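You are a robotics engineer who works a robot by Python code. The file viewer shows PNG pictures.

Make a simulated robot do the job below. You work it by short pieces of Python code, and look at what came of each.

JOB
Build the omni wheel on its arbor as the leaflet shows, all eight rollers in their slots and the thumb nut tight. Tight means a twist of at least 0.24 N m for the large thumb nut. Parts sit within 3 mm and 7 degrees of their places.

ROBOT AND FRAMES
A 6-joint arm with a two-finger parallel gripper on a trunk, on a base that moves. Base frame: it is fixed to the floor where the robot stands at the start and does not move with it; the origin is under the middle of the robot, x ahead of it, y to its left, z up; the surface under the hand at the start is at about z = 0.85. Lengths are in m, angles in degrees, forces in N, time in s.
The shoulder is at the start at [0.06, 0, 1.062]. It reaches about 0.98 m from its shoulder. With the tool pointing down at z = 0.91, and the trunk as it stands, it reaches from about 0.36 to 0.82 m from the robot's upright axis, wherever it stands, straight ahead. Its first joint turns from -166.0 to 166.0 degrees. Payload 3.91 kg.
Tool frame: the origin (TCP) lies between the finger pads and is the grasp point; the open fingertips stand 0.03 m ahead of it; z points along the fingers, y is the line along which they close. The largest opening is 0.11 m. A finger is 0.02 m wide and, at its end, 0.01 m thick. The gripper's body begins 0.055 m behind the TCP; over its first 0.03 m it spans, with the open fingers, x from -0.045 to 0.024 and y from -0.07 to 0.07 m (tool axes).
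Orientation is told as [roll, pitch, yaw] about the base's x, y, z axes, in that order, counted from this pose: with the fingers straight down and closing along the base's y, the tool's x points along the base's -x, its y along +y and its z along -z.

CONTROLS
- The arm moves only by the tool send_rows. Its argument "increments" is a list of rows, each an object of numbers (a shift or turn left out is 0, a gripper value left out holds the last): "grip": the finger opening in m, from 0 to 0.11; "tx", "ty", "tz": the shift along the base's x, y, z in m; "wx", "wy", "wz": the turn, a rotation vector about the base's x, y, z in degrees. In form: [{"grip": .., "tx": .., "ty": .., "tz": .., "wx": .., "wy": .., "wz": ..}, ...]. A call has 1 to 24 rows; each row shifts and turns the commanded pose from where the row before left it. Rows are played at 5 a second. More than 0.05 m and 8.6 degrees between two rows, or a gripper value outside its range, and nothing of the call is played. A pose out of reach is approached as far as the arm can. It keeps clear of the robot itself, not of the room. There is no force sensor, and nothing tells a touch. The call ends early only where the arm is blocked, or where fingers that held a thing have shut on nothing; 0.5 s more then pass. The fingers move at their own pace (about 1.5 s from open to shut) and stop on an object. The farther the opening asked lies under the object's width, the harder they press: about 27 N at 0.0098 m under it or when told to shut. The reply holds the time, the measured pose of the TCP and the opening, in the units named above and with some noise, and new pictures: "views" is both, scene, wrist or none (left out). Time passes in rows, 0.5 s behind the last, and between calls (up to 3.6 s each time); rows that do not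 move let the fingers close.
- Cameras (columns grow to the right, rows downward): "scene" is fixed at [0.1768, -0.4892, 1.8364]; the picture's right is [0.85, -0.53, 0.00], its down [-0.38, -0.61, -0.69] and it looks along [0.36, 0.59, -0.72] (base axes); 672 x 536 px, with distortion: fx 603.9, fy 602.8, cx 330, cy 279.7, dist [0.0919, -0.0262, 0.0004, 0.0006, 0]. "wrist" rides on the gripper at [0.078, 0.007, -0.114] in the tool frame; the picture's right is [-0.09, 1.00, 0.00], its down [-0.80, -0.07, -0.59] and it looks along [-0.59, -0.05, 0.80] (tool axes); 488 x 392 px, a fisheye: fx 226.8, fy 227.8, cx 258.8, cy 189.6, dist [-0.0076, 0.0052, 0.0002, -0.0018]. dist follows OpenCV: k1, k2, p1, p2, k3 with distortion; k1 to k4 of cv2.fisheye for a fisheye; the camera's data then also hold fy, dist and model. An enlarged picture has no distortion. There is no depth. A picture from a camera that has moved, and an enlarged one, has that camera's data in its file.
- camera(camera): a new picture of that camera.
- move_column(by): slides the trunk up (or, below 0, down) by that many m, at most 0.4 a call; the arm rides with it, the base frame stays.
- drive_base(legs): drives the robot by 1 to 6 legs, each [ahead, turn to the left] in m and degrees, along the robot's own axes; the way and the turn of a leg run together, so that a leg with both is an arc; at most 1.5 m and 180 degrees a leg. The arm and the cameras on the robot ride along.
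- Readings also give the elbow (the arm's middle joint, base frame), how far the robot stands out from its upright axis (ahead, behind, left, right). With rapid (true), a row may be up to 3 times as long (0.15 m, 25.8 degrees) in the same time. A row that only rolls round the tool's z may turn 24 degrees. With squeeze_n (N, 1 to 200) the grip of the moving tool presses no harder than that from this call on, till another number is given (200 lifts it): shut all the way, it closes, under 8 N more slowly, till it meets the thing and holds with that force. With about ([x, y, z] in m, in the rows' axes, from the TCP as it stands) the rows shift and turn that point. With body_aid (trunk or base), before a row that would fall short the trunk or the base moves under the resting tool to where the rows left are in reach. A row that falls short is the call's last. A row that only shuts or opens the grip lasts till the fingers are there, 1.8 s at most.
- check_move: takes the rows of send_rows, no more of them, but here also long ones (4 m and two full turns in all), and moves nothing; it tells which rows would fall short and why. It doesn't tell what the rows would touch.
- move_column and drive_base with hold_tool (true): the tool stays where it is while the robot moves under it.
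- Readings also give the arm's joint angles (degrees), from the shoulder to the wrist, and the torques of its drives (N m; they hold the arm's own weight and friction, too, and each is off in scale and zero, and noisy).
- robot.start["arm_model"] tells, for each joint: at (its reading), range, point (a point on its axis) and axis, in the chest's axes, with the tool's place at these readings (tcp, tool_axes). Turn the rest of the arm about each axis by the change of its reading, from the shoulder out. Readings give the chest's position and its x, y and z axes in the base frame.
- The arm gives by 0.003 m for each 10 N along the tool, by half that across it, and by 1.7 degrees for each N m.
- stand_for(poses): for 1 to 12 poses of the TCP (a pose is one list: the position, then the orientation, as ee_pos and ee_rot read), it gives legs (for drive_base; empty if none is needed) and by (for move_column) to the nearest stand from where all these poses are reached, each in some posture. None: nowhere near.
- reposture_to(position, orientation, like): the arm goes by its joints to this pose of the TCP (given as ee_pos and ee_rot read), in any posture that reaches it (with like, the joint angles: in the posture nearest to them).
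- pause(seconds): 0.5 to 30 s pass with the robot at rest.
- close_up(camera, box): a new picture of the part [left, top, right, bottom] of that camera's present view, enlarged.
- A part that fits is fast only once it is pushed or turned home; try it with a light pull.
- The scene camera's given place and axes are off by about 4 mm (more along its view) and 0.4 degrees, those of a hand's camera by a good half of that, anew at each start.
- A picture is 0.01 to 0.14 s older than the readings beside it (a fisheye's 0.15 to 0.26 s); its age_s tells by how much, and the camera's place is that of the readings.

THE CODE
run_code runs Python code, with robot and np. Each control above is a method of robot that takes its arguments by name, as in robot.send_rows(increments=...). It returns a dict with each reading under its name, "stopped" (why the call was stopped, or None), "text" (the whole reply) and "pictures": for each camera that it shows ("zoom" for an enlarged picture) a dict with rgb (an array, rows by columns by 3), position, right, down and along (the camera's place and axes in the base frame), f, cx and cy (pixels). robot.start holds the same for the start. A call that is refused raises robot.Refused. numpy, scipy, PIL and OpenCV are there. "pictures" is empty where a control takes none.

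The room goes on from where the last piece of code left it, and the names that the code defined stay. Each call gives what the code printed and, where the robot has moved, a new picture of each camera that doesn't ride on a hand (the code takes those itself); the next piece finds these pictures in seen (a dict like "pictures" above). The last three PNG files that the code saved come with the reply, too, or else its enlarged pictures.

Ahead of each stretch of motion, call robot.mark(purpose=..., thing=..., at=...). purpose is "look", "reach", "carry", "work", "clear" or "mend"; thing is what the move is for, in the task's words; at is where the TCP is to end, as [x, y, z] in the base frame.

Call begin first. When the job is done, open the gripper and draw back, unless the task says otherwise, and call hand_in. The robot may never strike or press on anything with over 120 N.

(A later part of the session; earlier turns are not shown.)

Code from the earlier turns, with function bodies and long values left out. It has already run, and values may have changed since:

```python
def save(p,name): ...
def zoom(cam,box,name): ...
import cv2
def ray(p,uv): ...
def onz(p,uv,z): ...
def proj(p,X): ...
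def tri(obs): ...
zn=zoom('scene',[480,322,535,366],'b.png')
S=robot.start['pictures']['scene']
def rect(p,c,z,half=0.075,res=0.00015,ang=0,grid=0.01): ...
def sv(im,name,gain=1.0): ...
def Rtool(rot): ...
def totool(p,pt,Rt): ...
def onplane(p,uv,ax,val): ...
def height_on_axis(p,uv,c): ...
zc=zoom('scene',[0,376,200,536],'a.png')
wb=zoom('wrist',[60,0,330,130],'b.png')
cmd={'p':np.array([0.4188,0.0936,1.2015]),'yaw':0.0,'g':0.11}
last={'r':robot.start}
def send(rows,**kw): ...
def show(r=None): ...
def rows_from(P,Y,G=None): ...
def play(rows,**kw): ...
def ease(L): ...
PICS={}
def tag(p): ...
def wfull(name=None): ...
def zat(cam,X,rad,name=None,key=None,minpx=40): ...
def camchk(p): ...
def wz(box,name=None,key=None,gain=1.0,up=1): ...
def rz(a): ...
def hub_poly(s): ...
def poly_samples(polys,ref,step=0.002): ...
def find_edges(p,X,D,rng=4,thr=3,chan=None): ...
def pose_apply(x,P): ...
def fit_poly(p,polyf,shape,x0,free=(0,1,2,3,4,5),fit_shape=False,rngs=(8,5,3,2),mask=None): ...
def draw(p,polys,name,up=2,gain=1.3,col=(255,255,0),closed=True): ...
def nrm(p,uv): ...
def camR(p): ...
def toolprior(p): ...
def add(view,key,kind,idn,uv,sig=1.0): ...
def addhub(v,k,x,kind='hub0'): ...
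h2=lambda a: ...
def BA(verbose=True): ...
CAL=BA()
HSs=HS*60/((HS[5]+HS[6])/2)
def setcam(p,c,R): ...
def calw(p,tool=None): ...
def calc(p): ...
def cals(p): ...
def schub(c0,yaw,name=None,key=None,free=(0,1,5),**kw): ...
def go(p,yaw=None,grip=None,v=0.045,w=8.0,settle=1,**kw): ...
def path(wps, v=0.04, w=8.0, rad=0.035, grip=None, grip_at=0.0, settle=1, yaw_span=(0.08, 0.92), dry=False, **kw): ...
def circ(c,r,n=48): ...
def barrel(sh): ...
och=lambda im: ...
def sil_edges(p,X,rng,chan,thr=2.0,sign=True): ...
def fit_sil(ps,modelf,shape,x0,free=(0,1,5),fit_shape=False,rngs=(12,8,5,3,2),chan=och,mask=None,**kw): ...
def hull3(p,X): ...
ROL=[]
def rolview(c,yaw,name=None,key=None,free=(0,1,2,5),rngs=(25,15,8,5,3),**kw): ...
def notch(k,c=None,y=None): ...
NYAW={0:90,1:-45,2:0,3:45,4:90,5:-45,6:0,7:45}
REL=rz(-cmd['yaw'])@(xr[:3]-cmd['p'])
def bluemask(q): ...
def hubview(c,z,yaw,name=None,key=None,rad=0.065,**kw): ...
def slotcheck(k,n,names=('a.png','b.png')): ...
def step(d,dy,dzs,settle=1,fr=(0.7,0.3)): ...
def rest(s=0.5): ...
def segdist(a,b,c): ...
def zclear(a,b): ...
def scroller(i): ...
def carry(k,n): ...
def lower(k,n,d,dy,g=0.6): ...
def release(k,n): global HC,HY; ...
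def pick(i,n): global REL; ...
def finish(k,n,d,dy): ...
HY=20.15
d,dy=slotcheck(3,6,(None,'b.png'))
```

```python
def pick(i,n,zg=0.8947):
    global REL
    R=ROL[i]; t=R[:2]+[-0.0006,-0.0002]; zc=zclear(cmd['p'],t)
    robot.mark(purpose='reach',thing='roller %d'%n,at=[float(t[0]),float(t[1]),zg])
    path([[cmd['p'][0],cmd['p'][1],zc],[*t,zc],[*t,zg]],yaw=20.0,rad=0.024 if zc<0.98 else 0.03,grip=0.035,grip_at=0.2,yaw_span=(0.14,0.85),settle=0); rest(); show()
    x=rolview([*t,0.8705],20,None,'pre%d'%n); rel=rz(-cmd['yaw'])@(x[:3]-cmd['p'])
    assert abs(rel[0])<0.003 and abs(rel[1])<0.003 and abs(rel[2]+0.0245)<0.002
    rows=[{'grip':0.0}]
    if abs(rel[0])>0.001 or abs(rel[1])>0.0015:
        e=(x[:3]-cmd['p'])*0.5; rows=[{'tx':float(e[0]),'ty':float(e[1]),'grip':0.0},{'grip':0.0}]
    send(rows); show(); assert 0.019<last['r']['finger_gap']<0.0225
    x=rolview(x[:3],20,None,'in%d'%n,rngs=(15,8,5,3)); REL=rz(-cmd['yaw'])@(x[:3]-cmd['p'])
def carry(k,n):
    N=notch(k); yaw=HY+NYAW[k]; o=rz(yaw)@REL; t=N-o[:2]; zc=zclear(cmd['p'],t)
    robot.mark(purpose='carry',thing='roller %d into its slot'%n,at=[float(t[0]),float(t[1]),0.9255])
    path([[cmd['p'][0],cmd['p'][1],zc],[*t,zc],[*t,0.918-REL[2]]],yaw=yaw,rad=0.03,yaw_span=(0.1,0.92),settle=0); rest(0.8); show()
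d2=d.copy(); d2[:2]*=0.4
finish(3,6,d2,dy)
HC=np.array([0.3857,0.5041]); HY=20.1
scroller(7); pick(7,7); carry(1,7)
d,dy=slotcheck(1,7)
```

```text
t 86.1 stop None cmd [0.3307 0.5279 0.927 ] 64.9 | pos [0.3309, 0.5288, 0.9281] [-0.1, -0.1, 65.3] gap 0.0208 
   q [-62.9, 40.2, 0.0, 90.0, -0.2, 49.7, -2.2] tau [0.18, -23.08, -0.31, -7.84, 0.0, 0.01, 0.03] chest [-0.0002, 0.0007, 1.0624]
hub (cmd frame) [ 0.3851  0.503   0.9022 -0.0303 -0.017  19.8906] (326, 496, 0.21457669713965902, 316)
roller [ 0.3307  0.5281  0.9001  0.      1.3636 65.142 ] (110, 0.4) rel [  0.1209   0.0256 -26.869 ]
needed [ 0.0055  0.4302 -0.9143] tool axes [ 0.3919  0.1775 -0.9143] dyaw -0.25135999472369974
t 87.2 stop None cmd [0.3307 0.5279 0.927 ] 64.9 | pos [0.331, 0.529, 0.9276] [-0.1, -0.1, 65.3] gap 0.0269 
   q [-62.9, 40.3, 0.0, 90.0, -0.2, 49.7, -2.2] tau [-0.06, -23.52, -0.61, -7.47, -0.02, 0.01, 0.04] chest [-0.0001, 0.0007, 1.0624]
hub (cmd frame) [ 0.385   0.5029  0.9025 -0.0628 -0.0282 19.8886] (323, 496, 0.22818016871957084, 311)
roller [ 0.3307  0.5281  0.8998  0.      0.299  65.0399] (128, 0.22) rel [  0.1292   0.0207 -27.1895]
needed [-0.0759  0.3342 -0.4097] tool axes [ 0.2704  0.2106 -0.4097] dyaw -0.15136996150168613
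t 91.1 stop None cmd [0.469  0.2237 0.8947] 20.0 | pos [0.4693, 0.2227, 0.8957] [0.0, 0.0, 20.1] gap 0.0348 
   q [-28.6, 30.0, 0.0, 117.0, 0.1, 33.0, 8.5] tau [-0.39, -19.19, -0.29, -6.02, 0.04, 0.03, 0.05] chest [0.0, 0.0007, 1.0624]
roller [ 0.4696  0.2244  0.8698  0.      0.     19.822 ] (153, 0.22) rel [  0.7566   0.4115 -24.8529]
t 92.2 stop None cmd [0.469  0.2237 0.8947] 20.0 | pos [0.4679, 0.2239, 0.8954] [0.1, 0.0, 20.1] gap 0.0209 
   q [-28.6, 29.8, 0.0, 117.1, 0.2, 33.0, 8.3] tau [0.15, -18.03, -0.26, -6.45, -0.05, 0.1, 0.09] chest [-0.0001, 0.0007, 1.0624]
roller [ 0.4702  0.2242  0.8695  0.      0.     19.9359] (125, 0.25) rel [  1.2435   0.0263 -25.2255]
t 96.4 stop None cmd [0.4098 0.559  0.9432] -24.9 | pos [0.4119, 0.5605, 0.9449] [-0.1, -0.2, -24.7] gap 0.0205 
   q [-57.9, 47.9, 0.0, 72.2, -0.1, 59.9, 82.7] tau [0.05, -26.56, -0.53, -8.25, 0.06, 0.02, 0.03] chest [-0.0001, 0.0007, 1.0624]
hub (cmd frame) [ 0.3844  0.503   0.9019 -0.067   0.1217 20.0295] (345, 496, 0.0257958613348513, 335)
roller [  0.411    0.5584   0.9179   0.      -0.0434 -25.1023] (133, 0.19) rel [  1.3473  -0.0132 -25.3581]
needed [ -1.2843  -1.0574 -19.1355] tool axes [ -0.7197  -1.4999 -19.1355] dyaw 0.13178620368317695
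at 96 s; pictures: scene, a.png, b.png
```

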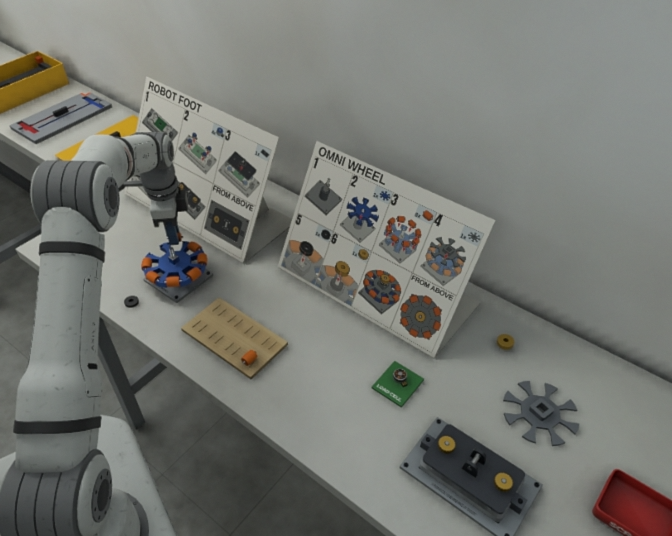

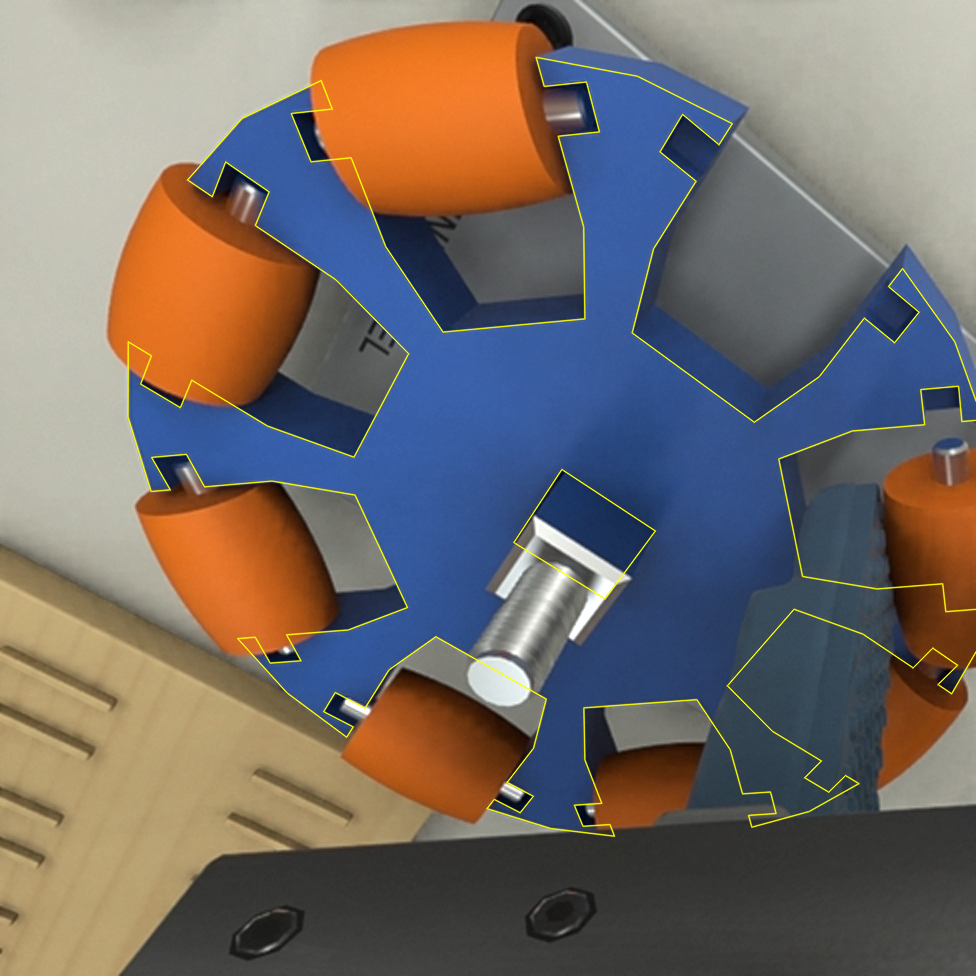

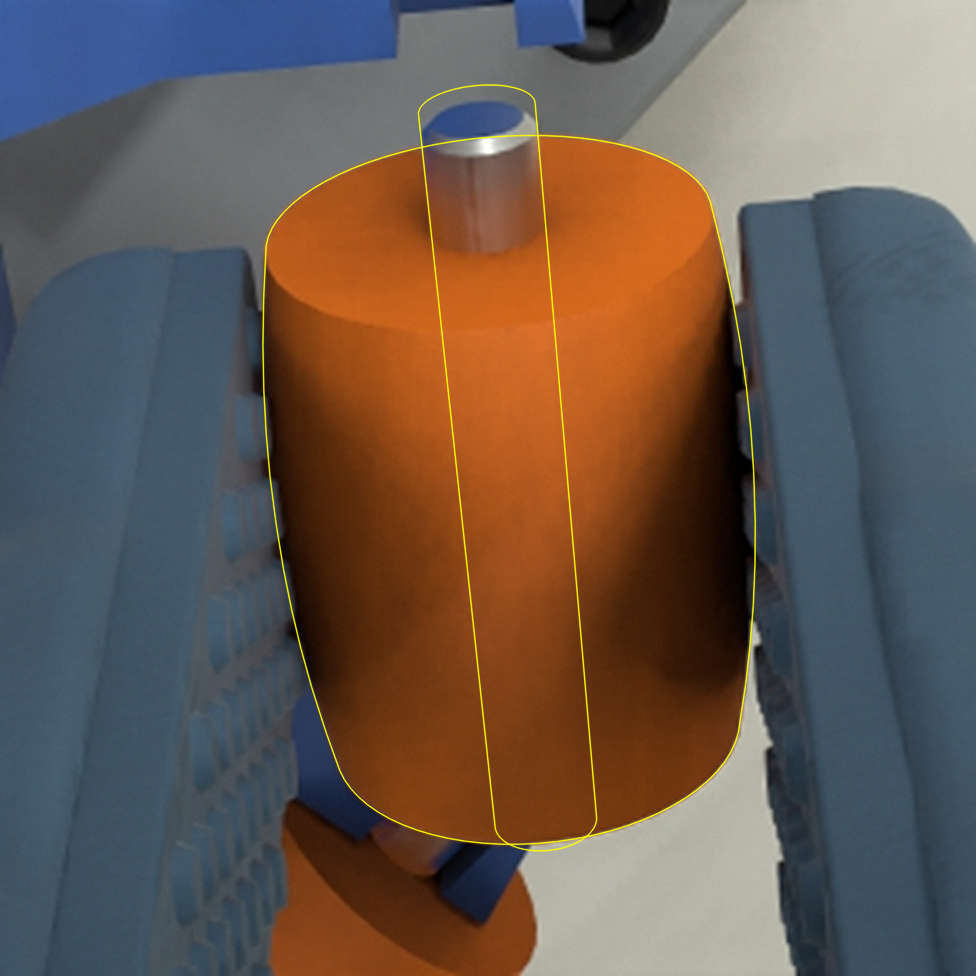

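```python
d,dy=lower(1,7,d,dy,g=0.65)
```

```text
t 97.7 stop None cmd [0.409  0.5583 0.9249] -24.81 | pos [0.4085, 0.56, 0.9245] [0.0, -0.2, -24.7] gap 0.0205 
   q [-58.1, 48.9, 0.0, 73.4, -0.1, 57.7, 82.8] tau [-0.18, -25.85, -0.38, -7.49, 0.03, 0.03, 0.06] chest [-0.0001, 0.0007, 1.0624]
hub (cmd frame) [ 0.3856  0.503   0.9025 -0.2155  0.3219 20.1207] (321, 496, 0.03755489528614238, 311)
roller [  0.4101   0.5578   0.8997   0.       0.6575 -24.965 ] (106, 0.29) rel [  1.2487  -0.0409 -25.2648]
needed [ 0.7704 -0.3423 -0.5303] tool axes [ 0.843   0.0126 -0.5303] dyaw 0.08566868970193298
at 98 s; pictures: scene, b.png
```

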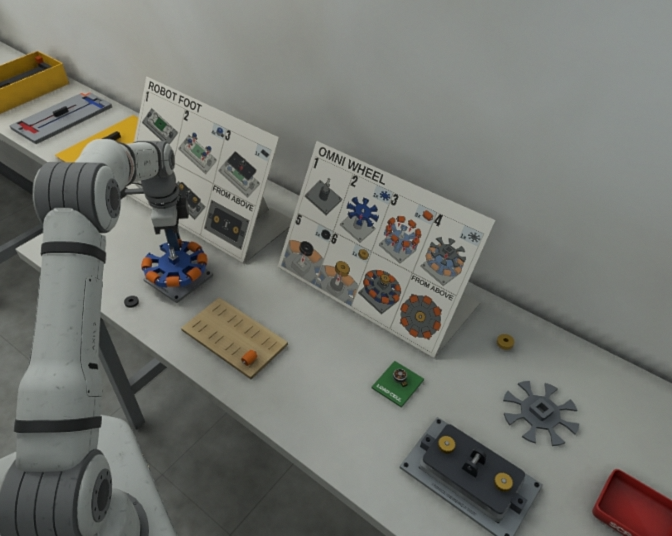

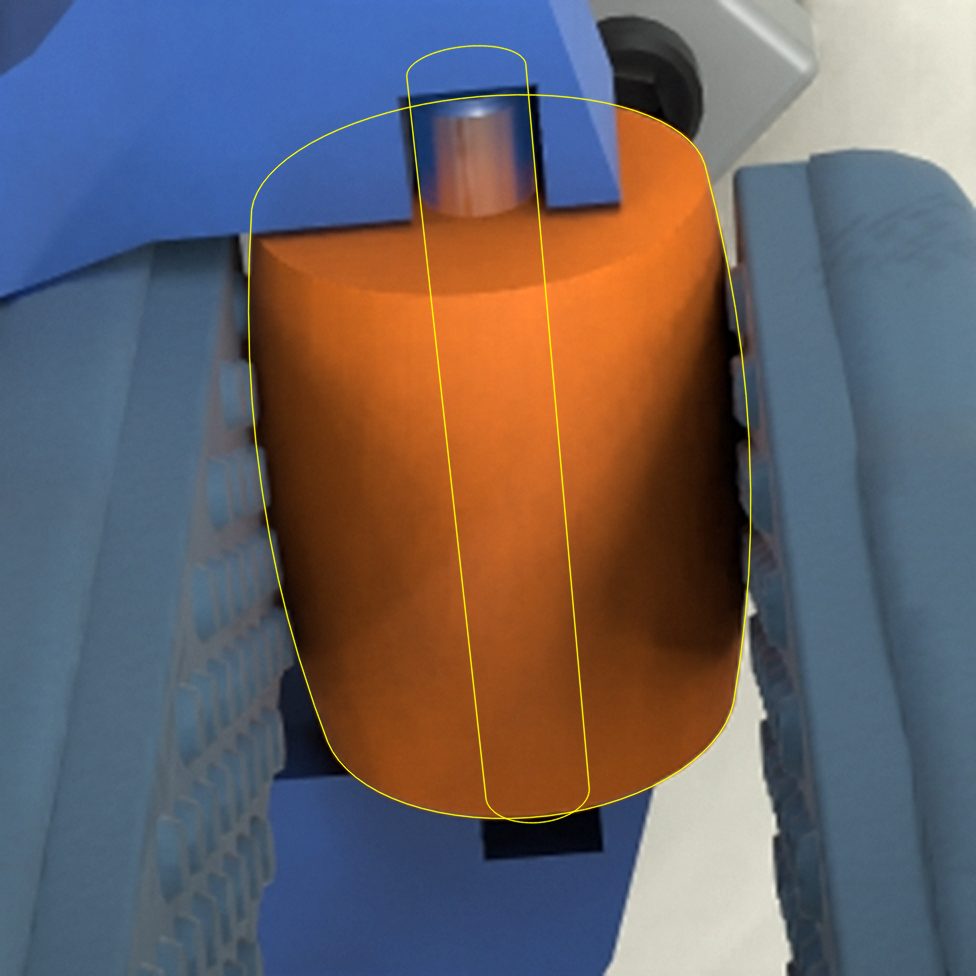

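```python
e=rz(cmd['yaw'])@np.array([0.001,0,0])
robot.mark(purpose='clear',thing='roller 7',at=[float(cmd['p'][0]),float(cmd['p'][1]),0.96])
send([{'tx':float(e[0]*0.8),'ty':float(e[1]*0.8)},{'tx':float(e[0]*0.4),'ty':float(e[1]*0.4),'grip':0.026},{'grip':0.026}]); show()
d,dy=slotcheck(1,7,(None,'b.png'))
```

```text
t 99.0 stop None cmd [0.4101 0.5578 0.9249] -24.81 | pos [0.4098, 0.5578, 0.9249] [0.0, -0.2, -24.7] gap 0.0257 
   q [-58.0, 49.0, 0.0, 73.4, -0.1, 57.6, 82.7] tau [0.18, -26.61, -0.65, -8.64, 0.04, 0.08, 0.07] chest [-0.0001, 0.0007, 1.0624]
hub (cmd frame) [ 0.3857  0.503   0.9039 -0.0591  0.1109 20.0911] (317, 496, 0.2246117328839436, 307)
roller [  0.4105   0.5574   0.9007   0.      -0.1144 -25.0025] (127, 0.24) rel [  0.5731  -0.22   -24.178 ]
needed [0.5027 0.0399 0.0811] tool axes [0.4395 0.2472 0.0811] dyaw 0.093645216293055
at 99 s; pictures: scene, b.png
```

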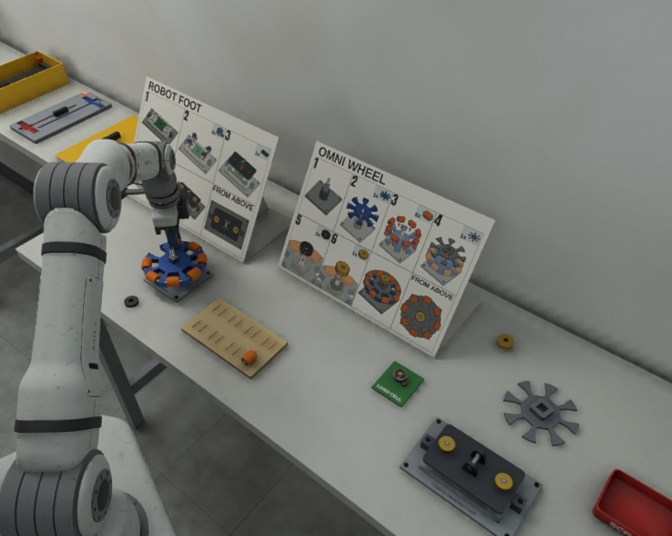

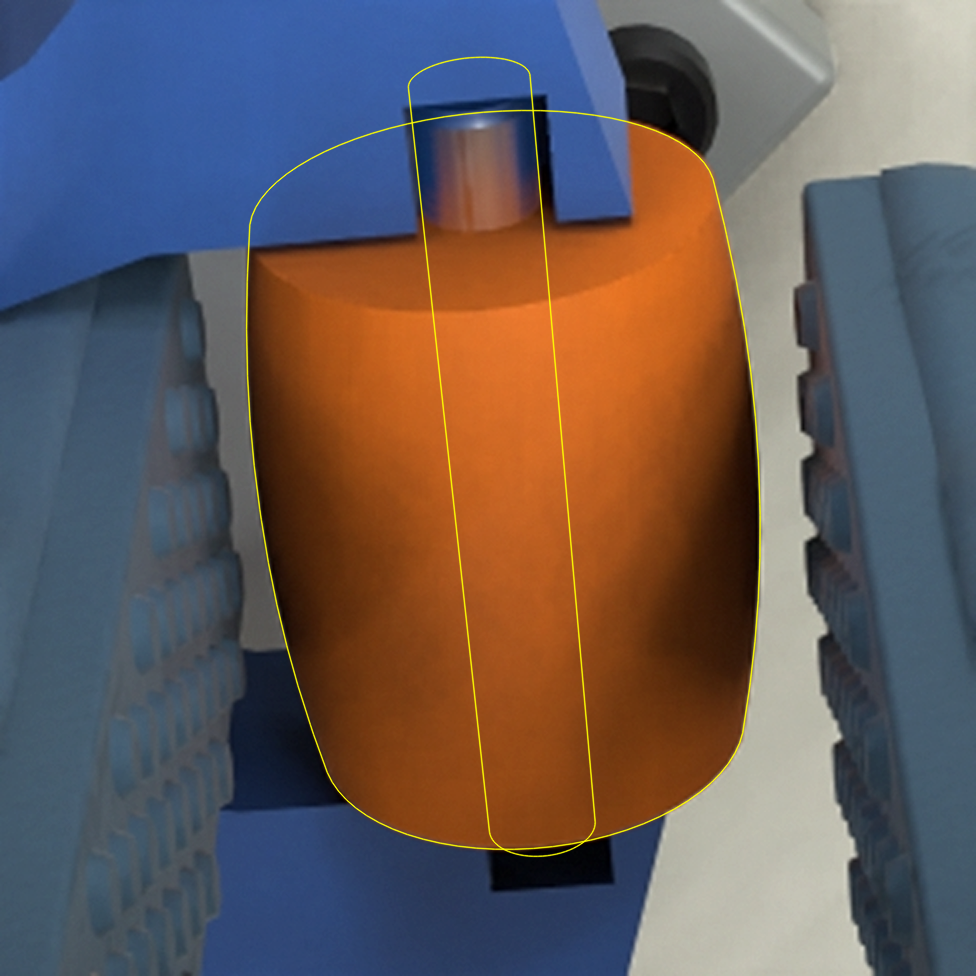

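```python
HC=np.array([0.3856,0.5035]); HY=20.1
scroller(3); pick(3,8); PICS['wtray8']=wfull(); wz([130,0,390,90],None,'back8'); carry(2,8)
d,dy=slotcheck(2,8)
```

```text
t 103.0 stop None cmd [0.4166 0.2049 0.8947] 20.0 | pos [0.4152, 0.2066, 0.8945] [0.1, 0.3, 20.3] gap 0.0349 
   q [-30.1, 25.1, 0.0, 126.7, 0.1, 28.4, 9.7] tau [0.02, -16.87, -0.36, -5.38, 0.04, 0.08, 0.06] chest [-0.0001, 0.0007, 1.0624]
roller [ 0.4181  0.2033  0.87    0.      0.     19.5279] (153, 0.21) rel [  0.9605  -1.9722 -24.6584]
t 104.1 stop None cmd [0.4174 0.2041 0.8947] 20.0 | pos [0.4172, 0.2043, 0.8944] [0.2, 0.3, 20.3] gap 0.0209 
   q [-29.8, 25.2, 0.0, 126.5, 0.2, 28.5, 9.3] tau [0.08, -15.78, -0.37, -5.96, -0.08, -0.05, 0.14] chest [-0.0002, 0.0006, 1.0624]
roller [ 0.4172  0.2041  0.8699  0.      0.     20.0365] (129, 0.21) rel [ -0.1541   0.014  -24.8473]
t 108.3 stop None cmd [0.3651 0.5599 0.9428] 20.1 | pos [0.3649, 0.5617, 0.9419] [0.1, 0.0, 20.2] gap 0.0208 
   q [-61.5, 44.9, 0.0, 78.3, 0.1, 56.8, 41.2] tau [-0.08, -25.63, -0.35, -8.58, 0.04, 0.02, 0.06] chest [-0.0001, 0.0007, 1.0624]
hub (cmd frame) [ 0.3857  0.5021  0.9029 -0.276  -0.0432 20.049 ] (347, 496, 0.02355662391782728, 335)
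roller [ 0.3651  0.5599  0.9178  0.     -0.2155 20.0833] (128, 0.19) rel [ -0.0711  -0.01   -25.0044]
needed [  0.1098  -1.4137 -18.2212] tool axes [ -0.3827  -1.3653 -18.2212] dyaw -0.034300448034699116
at 108 s; pictures: scene, a.png, b.png
```

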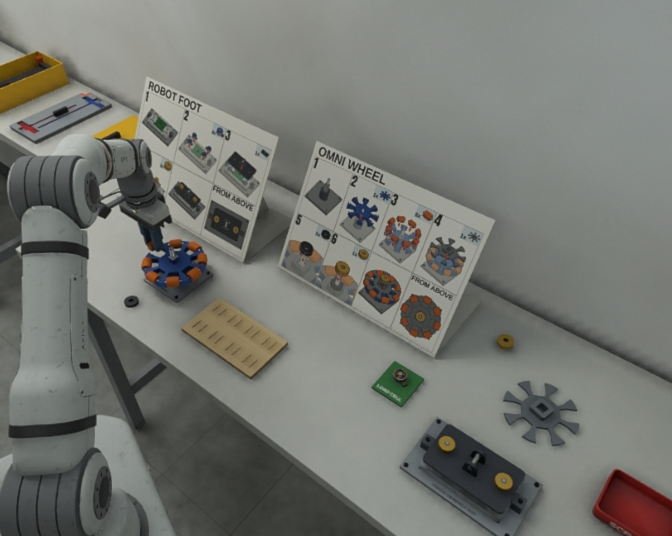

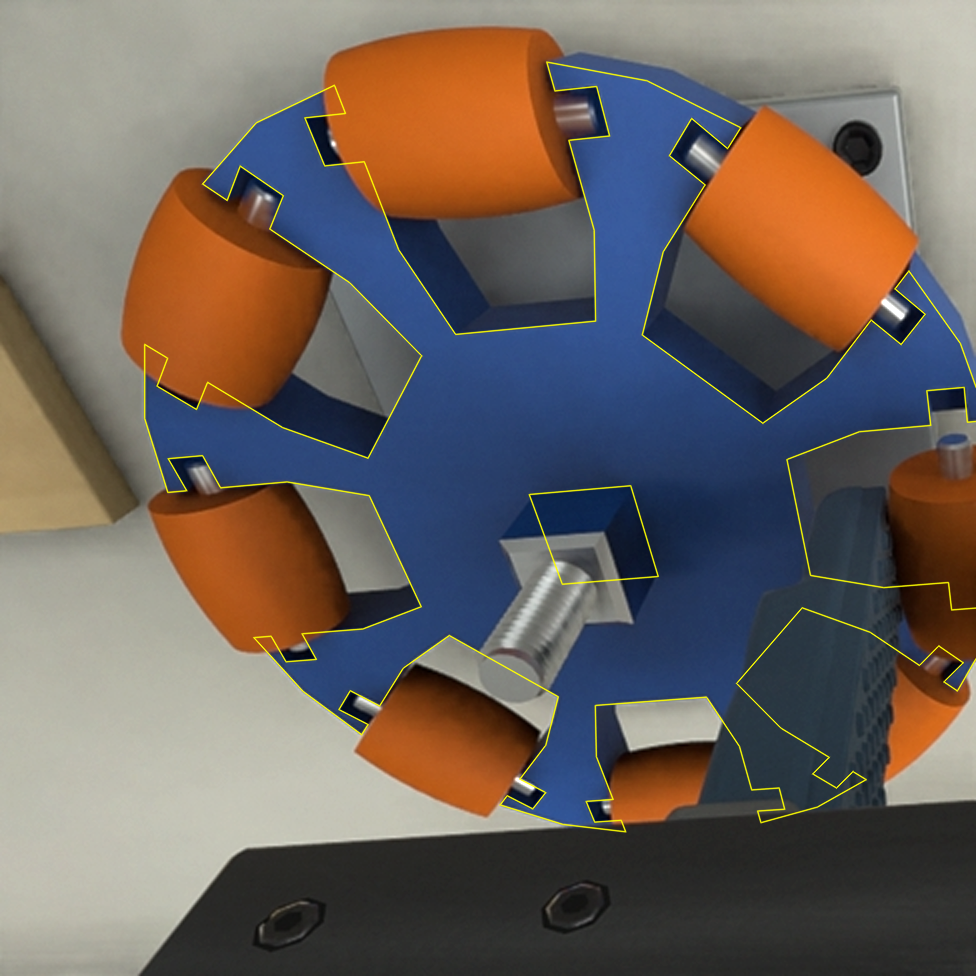

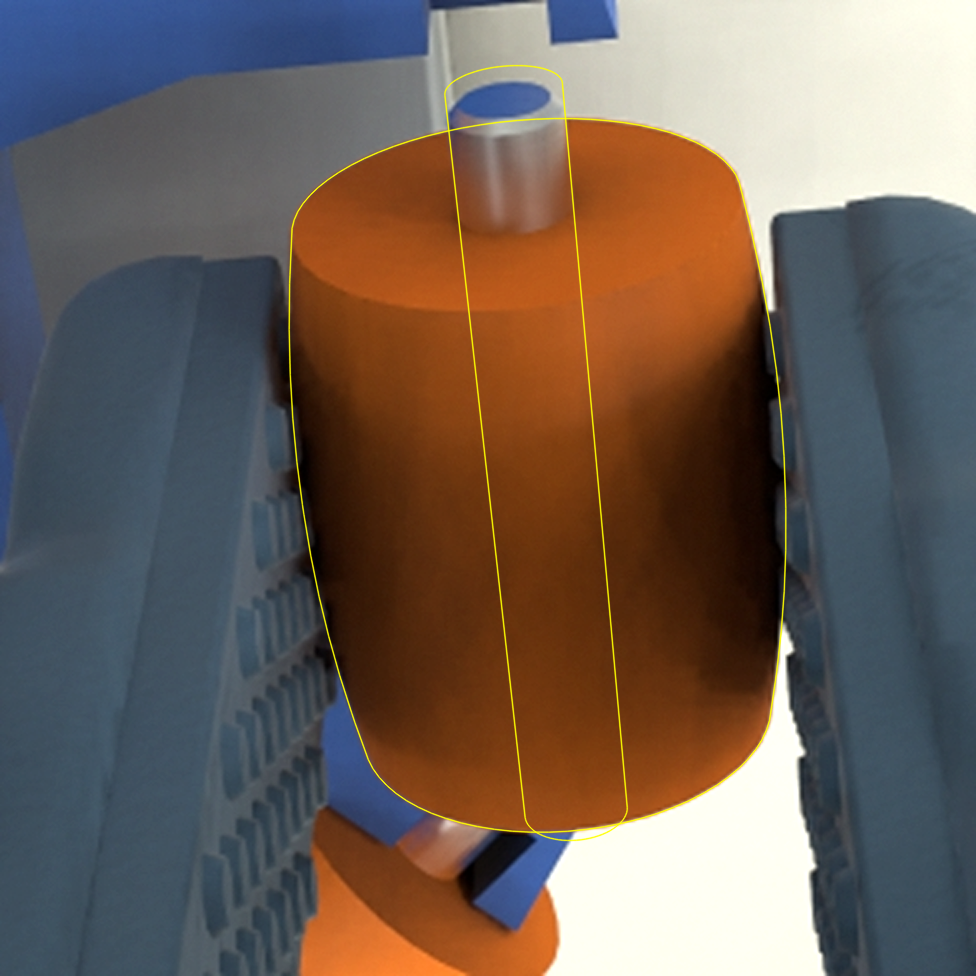

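```python
finish(2,8,d,dy)
r=last['r']; print(r['robot x, y, heading'],r['stands out'],r['trunk travel left (down, up)'])
sv(cv2.resize(wb['rgb'],None,fx=2,fy=2,interpolation=cv2.INTER_CUBIC),'a.png',1.2)
sv(cv2.resize(PICS['back8']['rgb'],None,fx=2,fy=2,interpolation=cv2.INTER_CUBIC),'b.png',1.2)
PICS['sarm']=zoom('scene',[0,110,220,300],'c.png')
```

```text
t 109.6 stop None cmd [0.3652 0.559  0.9251] 20.08 | pos [0.3653, 0.56, 0.9256] [0.1, 0.1, 20.2] gap 0.0208 
   q [-61.3, 46.0, 0.0, 79.2, 0.1, 54.8, 41.0] tau [0.45, -25.24, -0.49, -8.16, 0.04, 0.13, 0.08] chest [0.0, 0.0008, 1.0624]
hub (cmd frame) [ 0.3851  0.5026  0.9028 -0.2463 -0.0553 20.0784] (314, 496, 0.023156132181255926, 299)
roller [ 0.3651  0.559   0.9002  0.      0.4227 20.0335] (109, 0.31) rel [ -0.0609  -0.006  -24.956 ]
needed [-0.6739 -0.0629 -0.6105] tool axes [-0.6545  0.1723 -0.6105] dyaw 0.0449009801587863
t 111.0 stop None cmd [0.3652 0.559  0.9251] 20.08 | pos [0.3665, 0.5597, 0.9257] [0.1, 0.1, 20.2] gap 0.0268 
   q [-61.3, 45.9, 0.0, 79.4, 0.1, 54.7, 41.0] tau [-0.02, -25.32, -0.34, -8.26, -0.06, 0.17, 0.12] chest [-0.0002, 0.0009, 1.0624]
hub (cmd frame) [ 0.3855  0.5033  0.903  -0.2807 -0.0205 19.8217] (316, 496, 0.2249903597856947, 301)
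roller [ 0.3657  0.5596  0.9     0.      0.0585 19.7413] (129, 0.21) rel [  0.6674   0.3242 -25.1136]
needed [-0.5847  0.1607 -0.3345] tool axes [-0.4939  0.3517 -0.3345] dyaw 0.08039857126654226
[-0.0013, -0.0019, 0.2] [0.42, 0.26, 0.62, 0.263] [-0.487, 0.123]
at 111 s; pictures: scene, a.png, b.png, c.png
```

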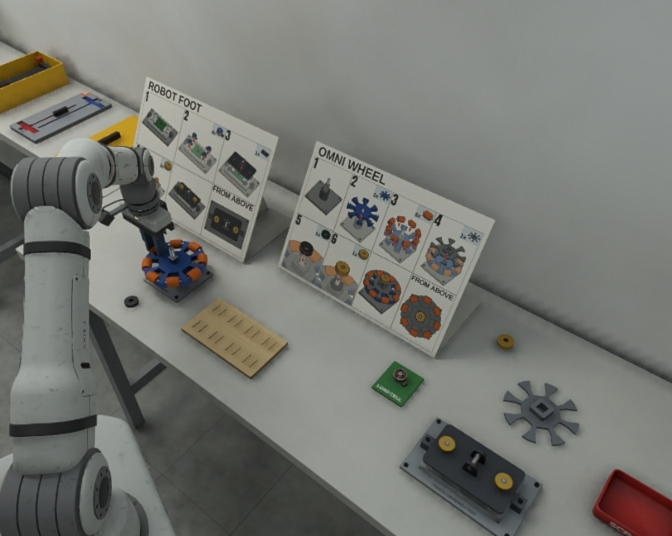

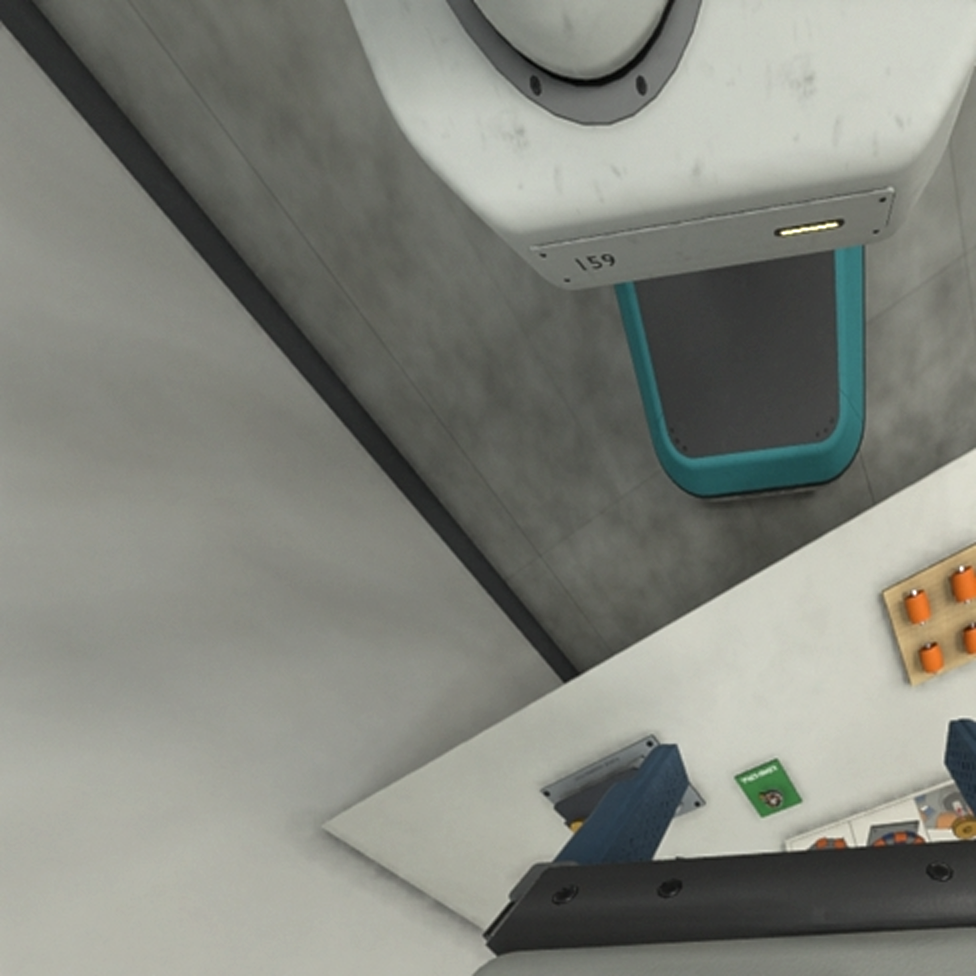

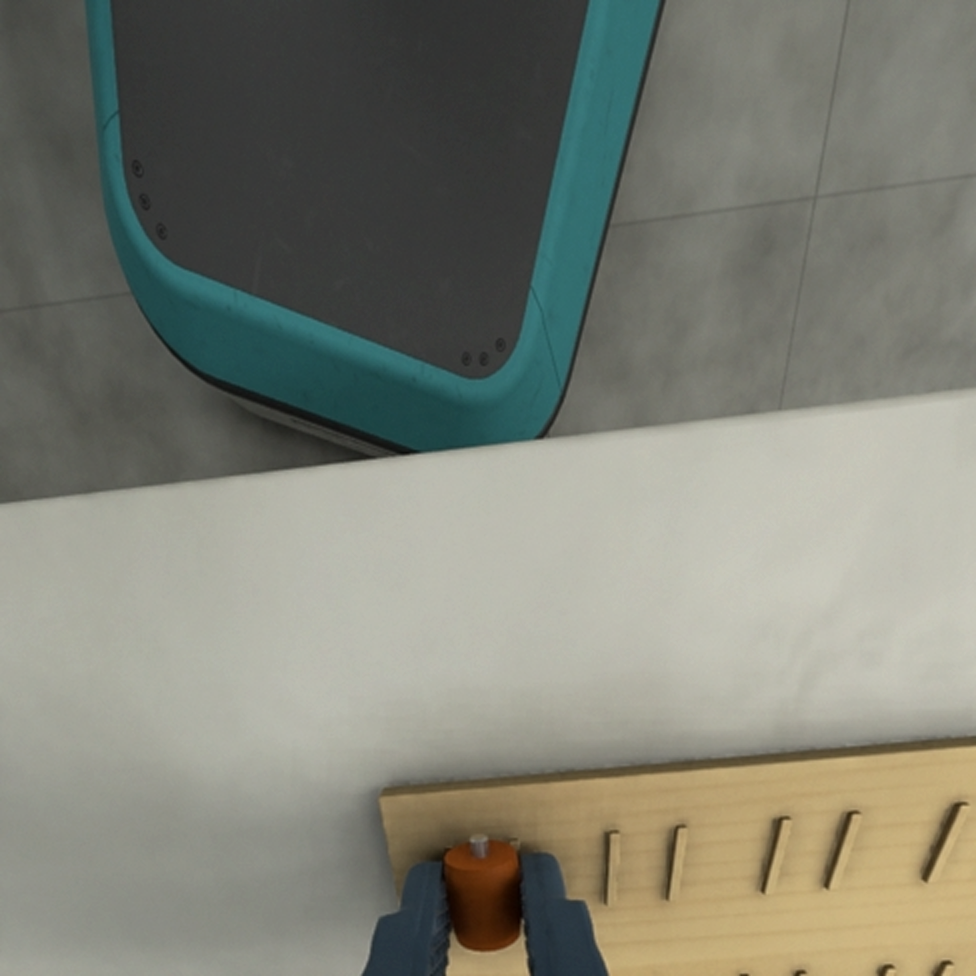

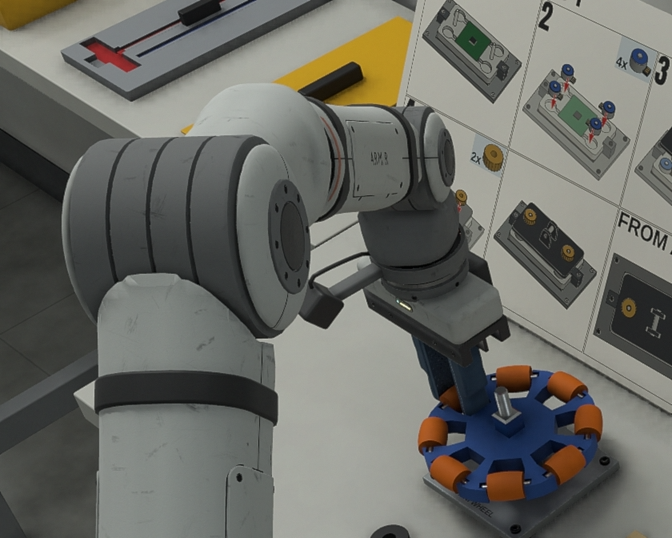

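```python
qb=setcam(wb,*CAL['cam'][0]); qc=cals(zc); SC=cals(S)
print(tri([(qb,h2((641,85))),(qc,(449,427))]),tri([(qb,h2((805,85))),(qc,(402,268))]))
zt=tri([(qb,h2((805,85))),(qc,(402,268))])[0][2]
out=onz(qc,[(210,180),(310,135),(335,133),(400,148),(425,168),(440,195),(590,535)],zt-0.02); print(out)
print(onz(qb,h2([(375,70),(410,140),(480,200),(900,160),(950,110)]),zt-0.02))
q8=calw(PICS['back8'])
print('base screw',tri([(qb,h2((825,433))),(q8,h2((484,358)))]),tri([(qb,h2((676,443))),(q8,h2((145,202)))]))
print('base front',onz(qb,h2([(700,498),(760,497),(820,485),(863,430)]),0.2))
a=np.radians(20.0); U=np.array([np.cos(a),np.sin(a),0]); V=np.array([-np.sin(a),np.cos(a),0]); TZ=0.849
uvz=lambda P: np.c_[np.atleast_2d(P)@U,np.atleast_2d(P)@V,np.atleast_2d(P)[:,2]]
print('table front',uvz(onz(SC,[(35,265),(385,535)],TZ)),uvz(onz(q8,h2([(0,505),(975,393)]),TZ)))
print('table back',uvz(onz(SC,[(600,348),(670,385)],TZ)))
print('leg',uvz(onz(SC,[(137,428)],0)))
f=onz(SC,(436,357),TZ)[0]; dd=ray(SC,(495,220))[0]; t=((f-SC['position'])@V)/(dd@V); print('leaflet',uvz(f),uvz(SC['position']+t*dd))
NUT=onz(cals(zn),(319,221),TZ+0.012)[0]; print('nut',NUT,uvz(NUT))
print('foot',uvz(onz(SC,[(401,466),(438,417),(543,483)],TZ+0.007)))
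def cov_poly(s):
    r0,w0,r1,w1,r2,rt=np.array(s)*1e-3
    half=[(r0,w0),(r1,w1),(r2,w1)]
    one=[(x,-y) for x,y in half[::-1]]+half+[(rt*np.cos(np.pi/8),rt*np.sin(np.pi/8))]
    one=np.c_[np.array(one),np.zeros(len(one))]
    return [np.vstack([one@rz(45*k).T for k in range(8)])]
CS=HSs[[1,2,3,4,8,9]]
zg=zoom('scene',[495,372,590,452],'a.png'); qg=cals(zg)
cg=onz(qg,[(175,80),(258,61),(357,74),(441,111),(521,179),(565,254),(578,341),(550,411),(483,466),(397,487),(291,472),(200,428),(122,352),(85,276),(80,191),(112,127)],TZ+0.004).mean(0)
xg,sh,info=fit_poly(qg,cov_poly,CS,[*cg,0,0,4.5],free=(0,1,2,5),rngs=(10,8,5,3,2)); print(xg,info)
draw(qg,[pose_apply(xg,k) for k in cov_poly(CS)],'a.png',gain=1.6)
print('boss top',height_on_axis(qg,(337,240.5),xg))
t=onz(qg,(397,487),xg[2])[0]; print('thick',xg[2]-height_on_axis(qg,(395,495),t)[2])
```

```text
(array([0.1351, 0.0233, 0.9045]), array([0., 0.])) (array([0.1425, 0.1146, 0.9025]), array([0.0002, 0.0002]))
[[ 0.0723  0.2292  0.8825]
 [ 0.1247  0.2284  0.8825]
 [ 0.1364  0.2227  0.8825]
 [ 0.163   0.1957  0.8825]
 [ 0.1703  0.1771  0.8825]
 [ 0.1717  0.1576  0.8825]
 [ 0.1721 -0.0481  0.8825]]
[[ 0.1048 -0.1333  0.8825]
 [ 0.1273 -0.1288  0.8825]
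 [ 0.1512 -0.0986  0.8825]
 [ 0.1626  0.1719  0.8825]
 [ 0.1489  0.2009  0.8825]]
base screw (array([0.1879, 0.1407, 0.2742]), array([0.0021, 0.0021])) (array([ 0.1723, -0.1601,  0.2599]), array([0.0016, 0.0016]))
base front [[ 0.2576 -0.1485  0.2   ]
 [ 0.2686 -0.0121  0.2   ]
 [ 0.2607  0.1253  0.2   ]
 [ 0.1816  0.2221  0.2   ]]
table front [[ 0.3632  0.628   0.849 ]
 [ 0.3556 -0.3494  0.849 ]] [[ 0.3651 -0.0519  0.849 ]
 [ 0.3663  0.1585  0.849 ]]
table back [[ 0.932  -0.4738  0.849 ]
 [ 0.9272 -0.607   0.849 ]]
leg [[ 0.4334  0.6577 -0.    ]]
leaflet [[ 0.7074 -0.2307  0.849 ]] [[ 0.8455 -0.2307  1.1176]]
nut [ 0.8841 -0.0208  0.861 ] [[ 0.8236 -0.3219  0.861 ]]
foot [[ 0.4654 -0.3067  0.856 ]
 [ 0.5877 -0.3067  0.856 ]
 [ 0.5897 -0.5073  0.856 ]]
[ 0.8279 -0.173   0.8524  0.      0.      4.5306] (390, 416, 0.013704294041257045, 388)
boss top [ 0.828  -0.1732  0.8645]
thick 0.0037711710365918583
at 111 s; pictures: a.png
```

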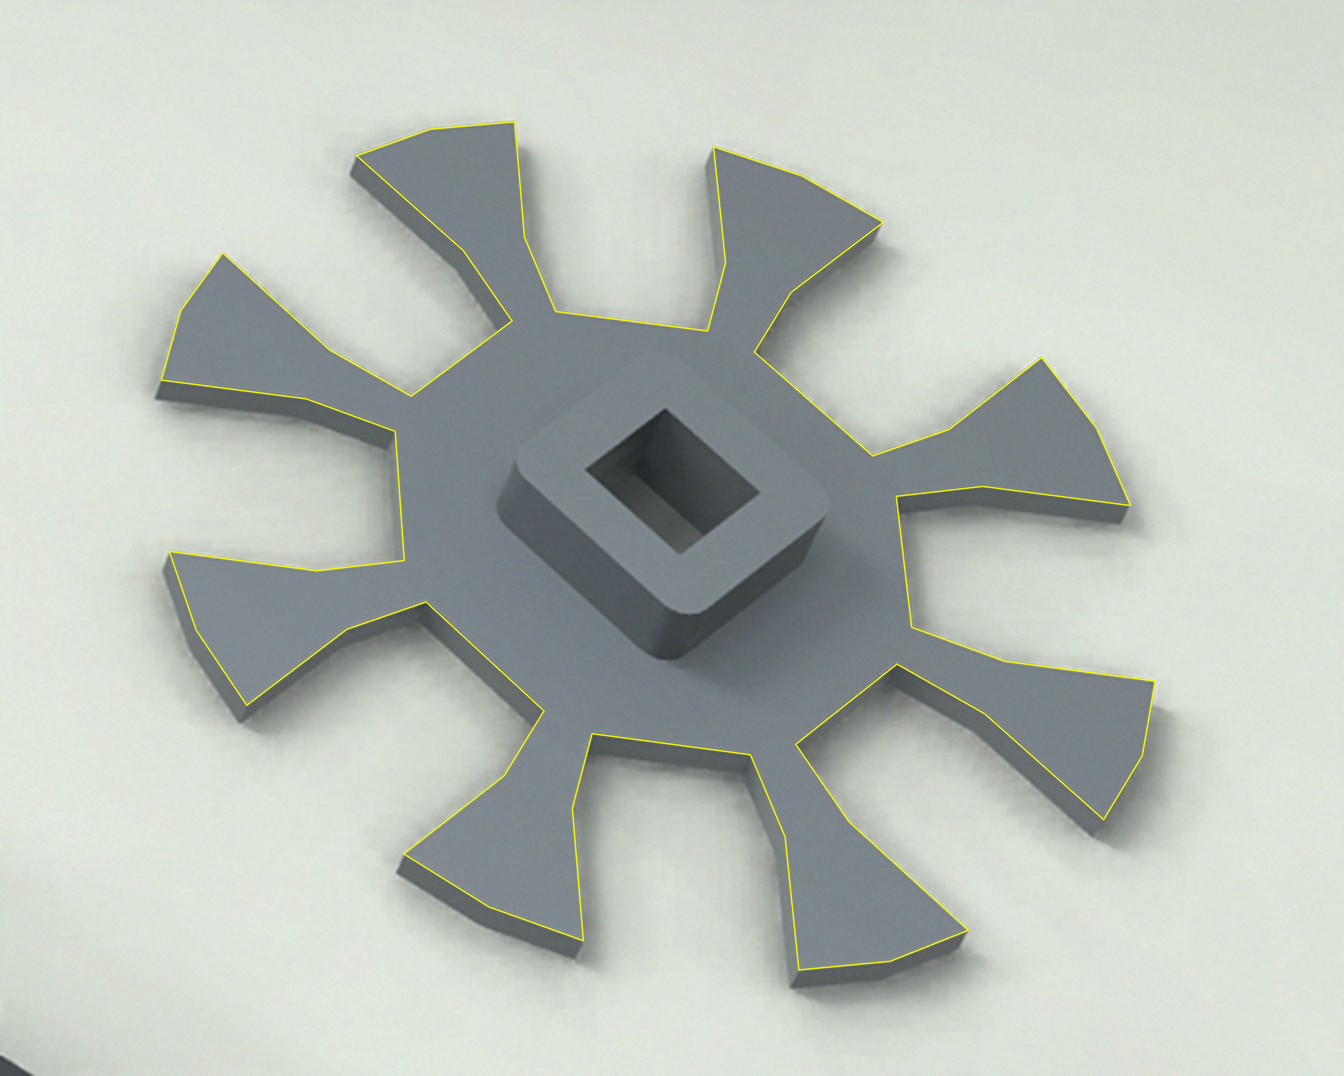

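```python
robot.mark(purpose='reach',thing='grey cover plate of the omni wheel',at=[0.828,-0.173,0.885])
path([[cmd['p'][0],cmd['p'][1],1.0],[0.743,-0.173,0.97]],yaw=4.5,rad=0.03,v=0.046,grip=0.05,grip_at=0.2,settle=0); show()
xs=schub([0.3867,0.5051,0.9031],20,'a.png','wheel8',free=(0,2,3,4,5))
print(last['r']['robot x, y, heading'],last['r']['stands out'])
```

```text
t 115.8 stop None cmd [ 0.743 -0.173  0.97 ] 4.5 | pos [0.7437, -0.1724, 0.9691] [-0.1, -0.1, 4.5] gap 0.0496 
   q [14.2, 53.8, 0.0, 56.6, 0.0, 69.5, -18.7] tau [-0.04, -28.04, -0.34, -8.83, 0.08, 0.12, 0.03] chest [0.0, 0.0006, 1.0624]
scene hub [ 0.3865  0.5051  0.9022 -0.0232  0.0191 20.0366] (440, 496, 0.23544895306762698, 412)
[-0.0013, -0.0019, 0.2] [0.791, 0.26, 0.263, 0.263]
at 116 s; pictures: scene, a.png
```

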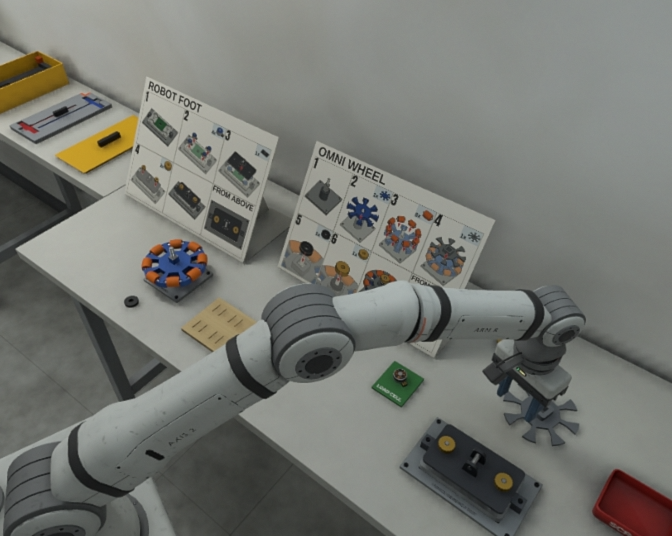

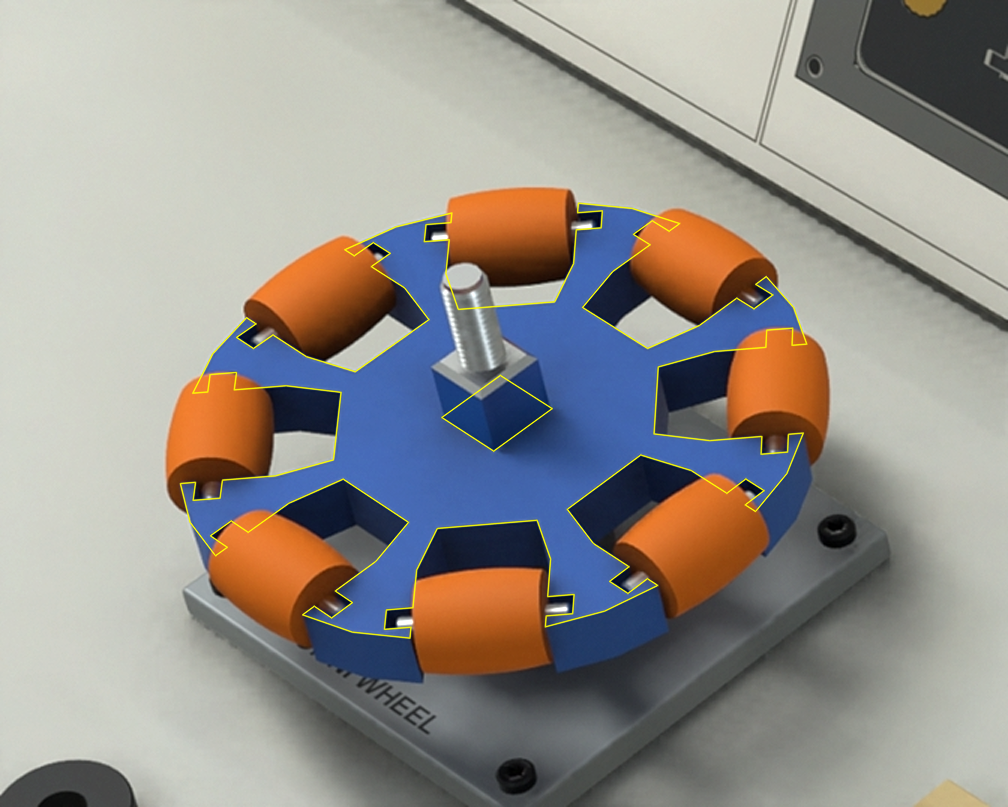

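```python
e0=np.array(last['r']['ee_pos']); c0=np.array(last['r']['chest position'])
r=robot.drive_base(legs=[[0.085,0.0]]); last['r']=r; print(r['text'])
```

```text
t: 117.4
ee_pos: [0.8294, -0.1711, 0.9693]
ee_rot: [-0.1, 0.0, 4.5]
finger_gap: 0.0496
joint angles: [14.2, 53.8, 0.0, 56.7, 0.0, 69.5, -18.7]
joint torques: [-0.01, -28.55, -0.59, -8.7, 0.02, -0.08, 0.03]
elbow: [0.4795, -0.0831, 1.2658]
trunk travel left (down, up): [-0.487, 0.123]
robot x, y, heading: [0.0861, 0.0034, 0.1]
stands out: [0.791, 0.26, 0.263, 0.263]
chest position: [0.0848, -0.0001, 1.0631]
chest axes: [[1.0, 0.0001, 0.0], [-0.0001, 1.0, 0.0], [0.0, 0.0, 1.0]]
at 117 s; pictures: scene
```

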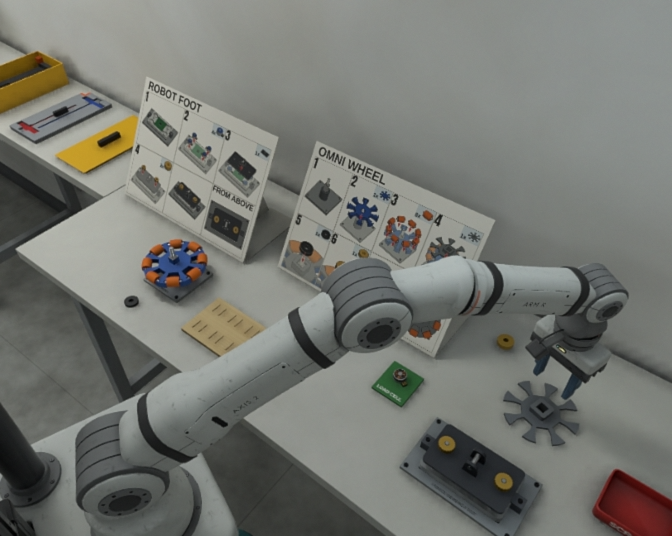

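```python
cmd['p']=np.array([0.8283,-0.1728,0.970])
def cov_poly2(s):
    h=0.00833; return cov_poly(s)+[np.array([(h,h,0.012),(h,-h,0.012),(-h,-h,0.012),(-h,h,0.012)])]
def covview(c,z,yaw,name=None,key=None,rad=0.068,**kw):
    p=zat('wrist',(c[0],c[1],z),rad,None,key); q=calc(p)
    x,_,info=fit_poly(q,cov_poly2,CS,[c[0],c[1],z,0,0,yaw],rngs=kw.pop('rngs',(8,6,4,3,2)),**kw)
    if name: draw(q,[pose_apply(x,k) for k in cov_poly2(CS)],name,gain=1.5)
    print('cover (cmd frame)',x,info,'rel',rz(-cmd['yaw'])@(x[:3]-cmd['p'])*1000); return x
def sccov(x0,name=None,free=(0,1,5),**kw):
    p=zat('scene',np.array(x0[:3])+[-0.003,-0.011,0],0.085); q=cals(p)
    x,_,info=fit_poly(q,cov_poly2,CS,x0,free=free,rngs=kw.pop('rngs',(8,6,4,3,2)))
    if name: draw(q,[pose_apply(x,k) for k in cov_poly2(CS)],name,up=1.5,gain=1.5)
    print('scene cover',x,info); return x
xc=covview(xg,xg[2],xg[5],'a.png','cov0'); sccov(xg)
pn=zat('wrist',NUT,0.03,'b.png','nut0',minpx=15)
wfull('c.png');
```

```text
cover (cmd frame) [ 0.8257 -0.1753  0.8552 -2.0258 -0.2329  3.5476] (289, 448, 0.3679569332212842, 185) rel [  -2.7769   -2.2947 -114.7704]
scene cover [ 0.828  -0.173   0.8524  0.      0.      4.5405] (418, 448, 0.003235313085796843, 417)
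at 117 s; pictures: a.png, b.png, c.png
```

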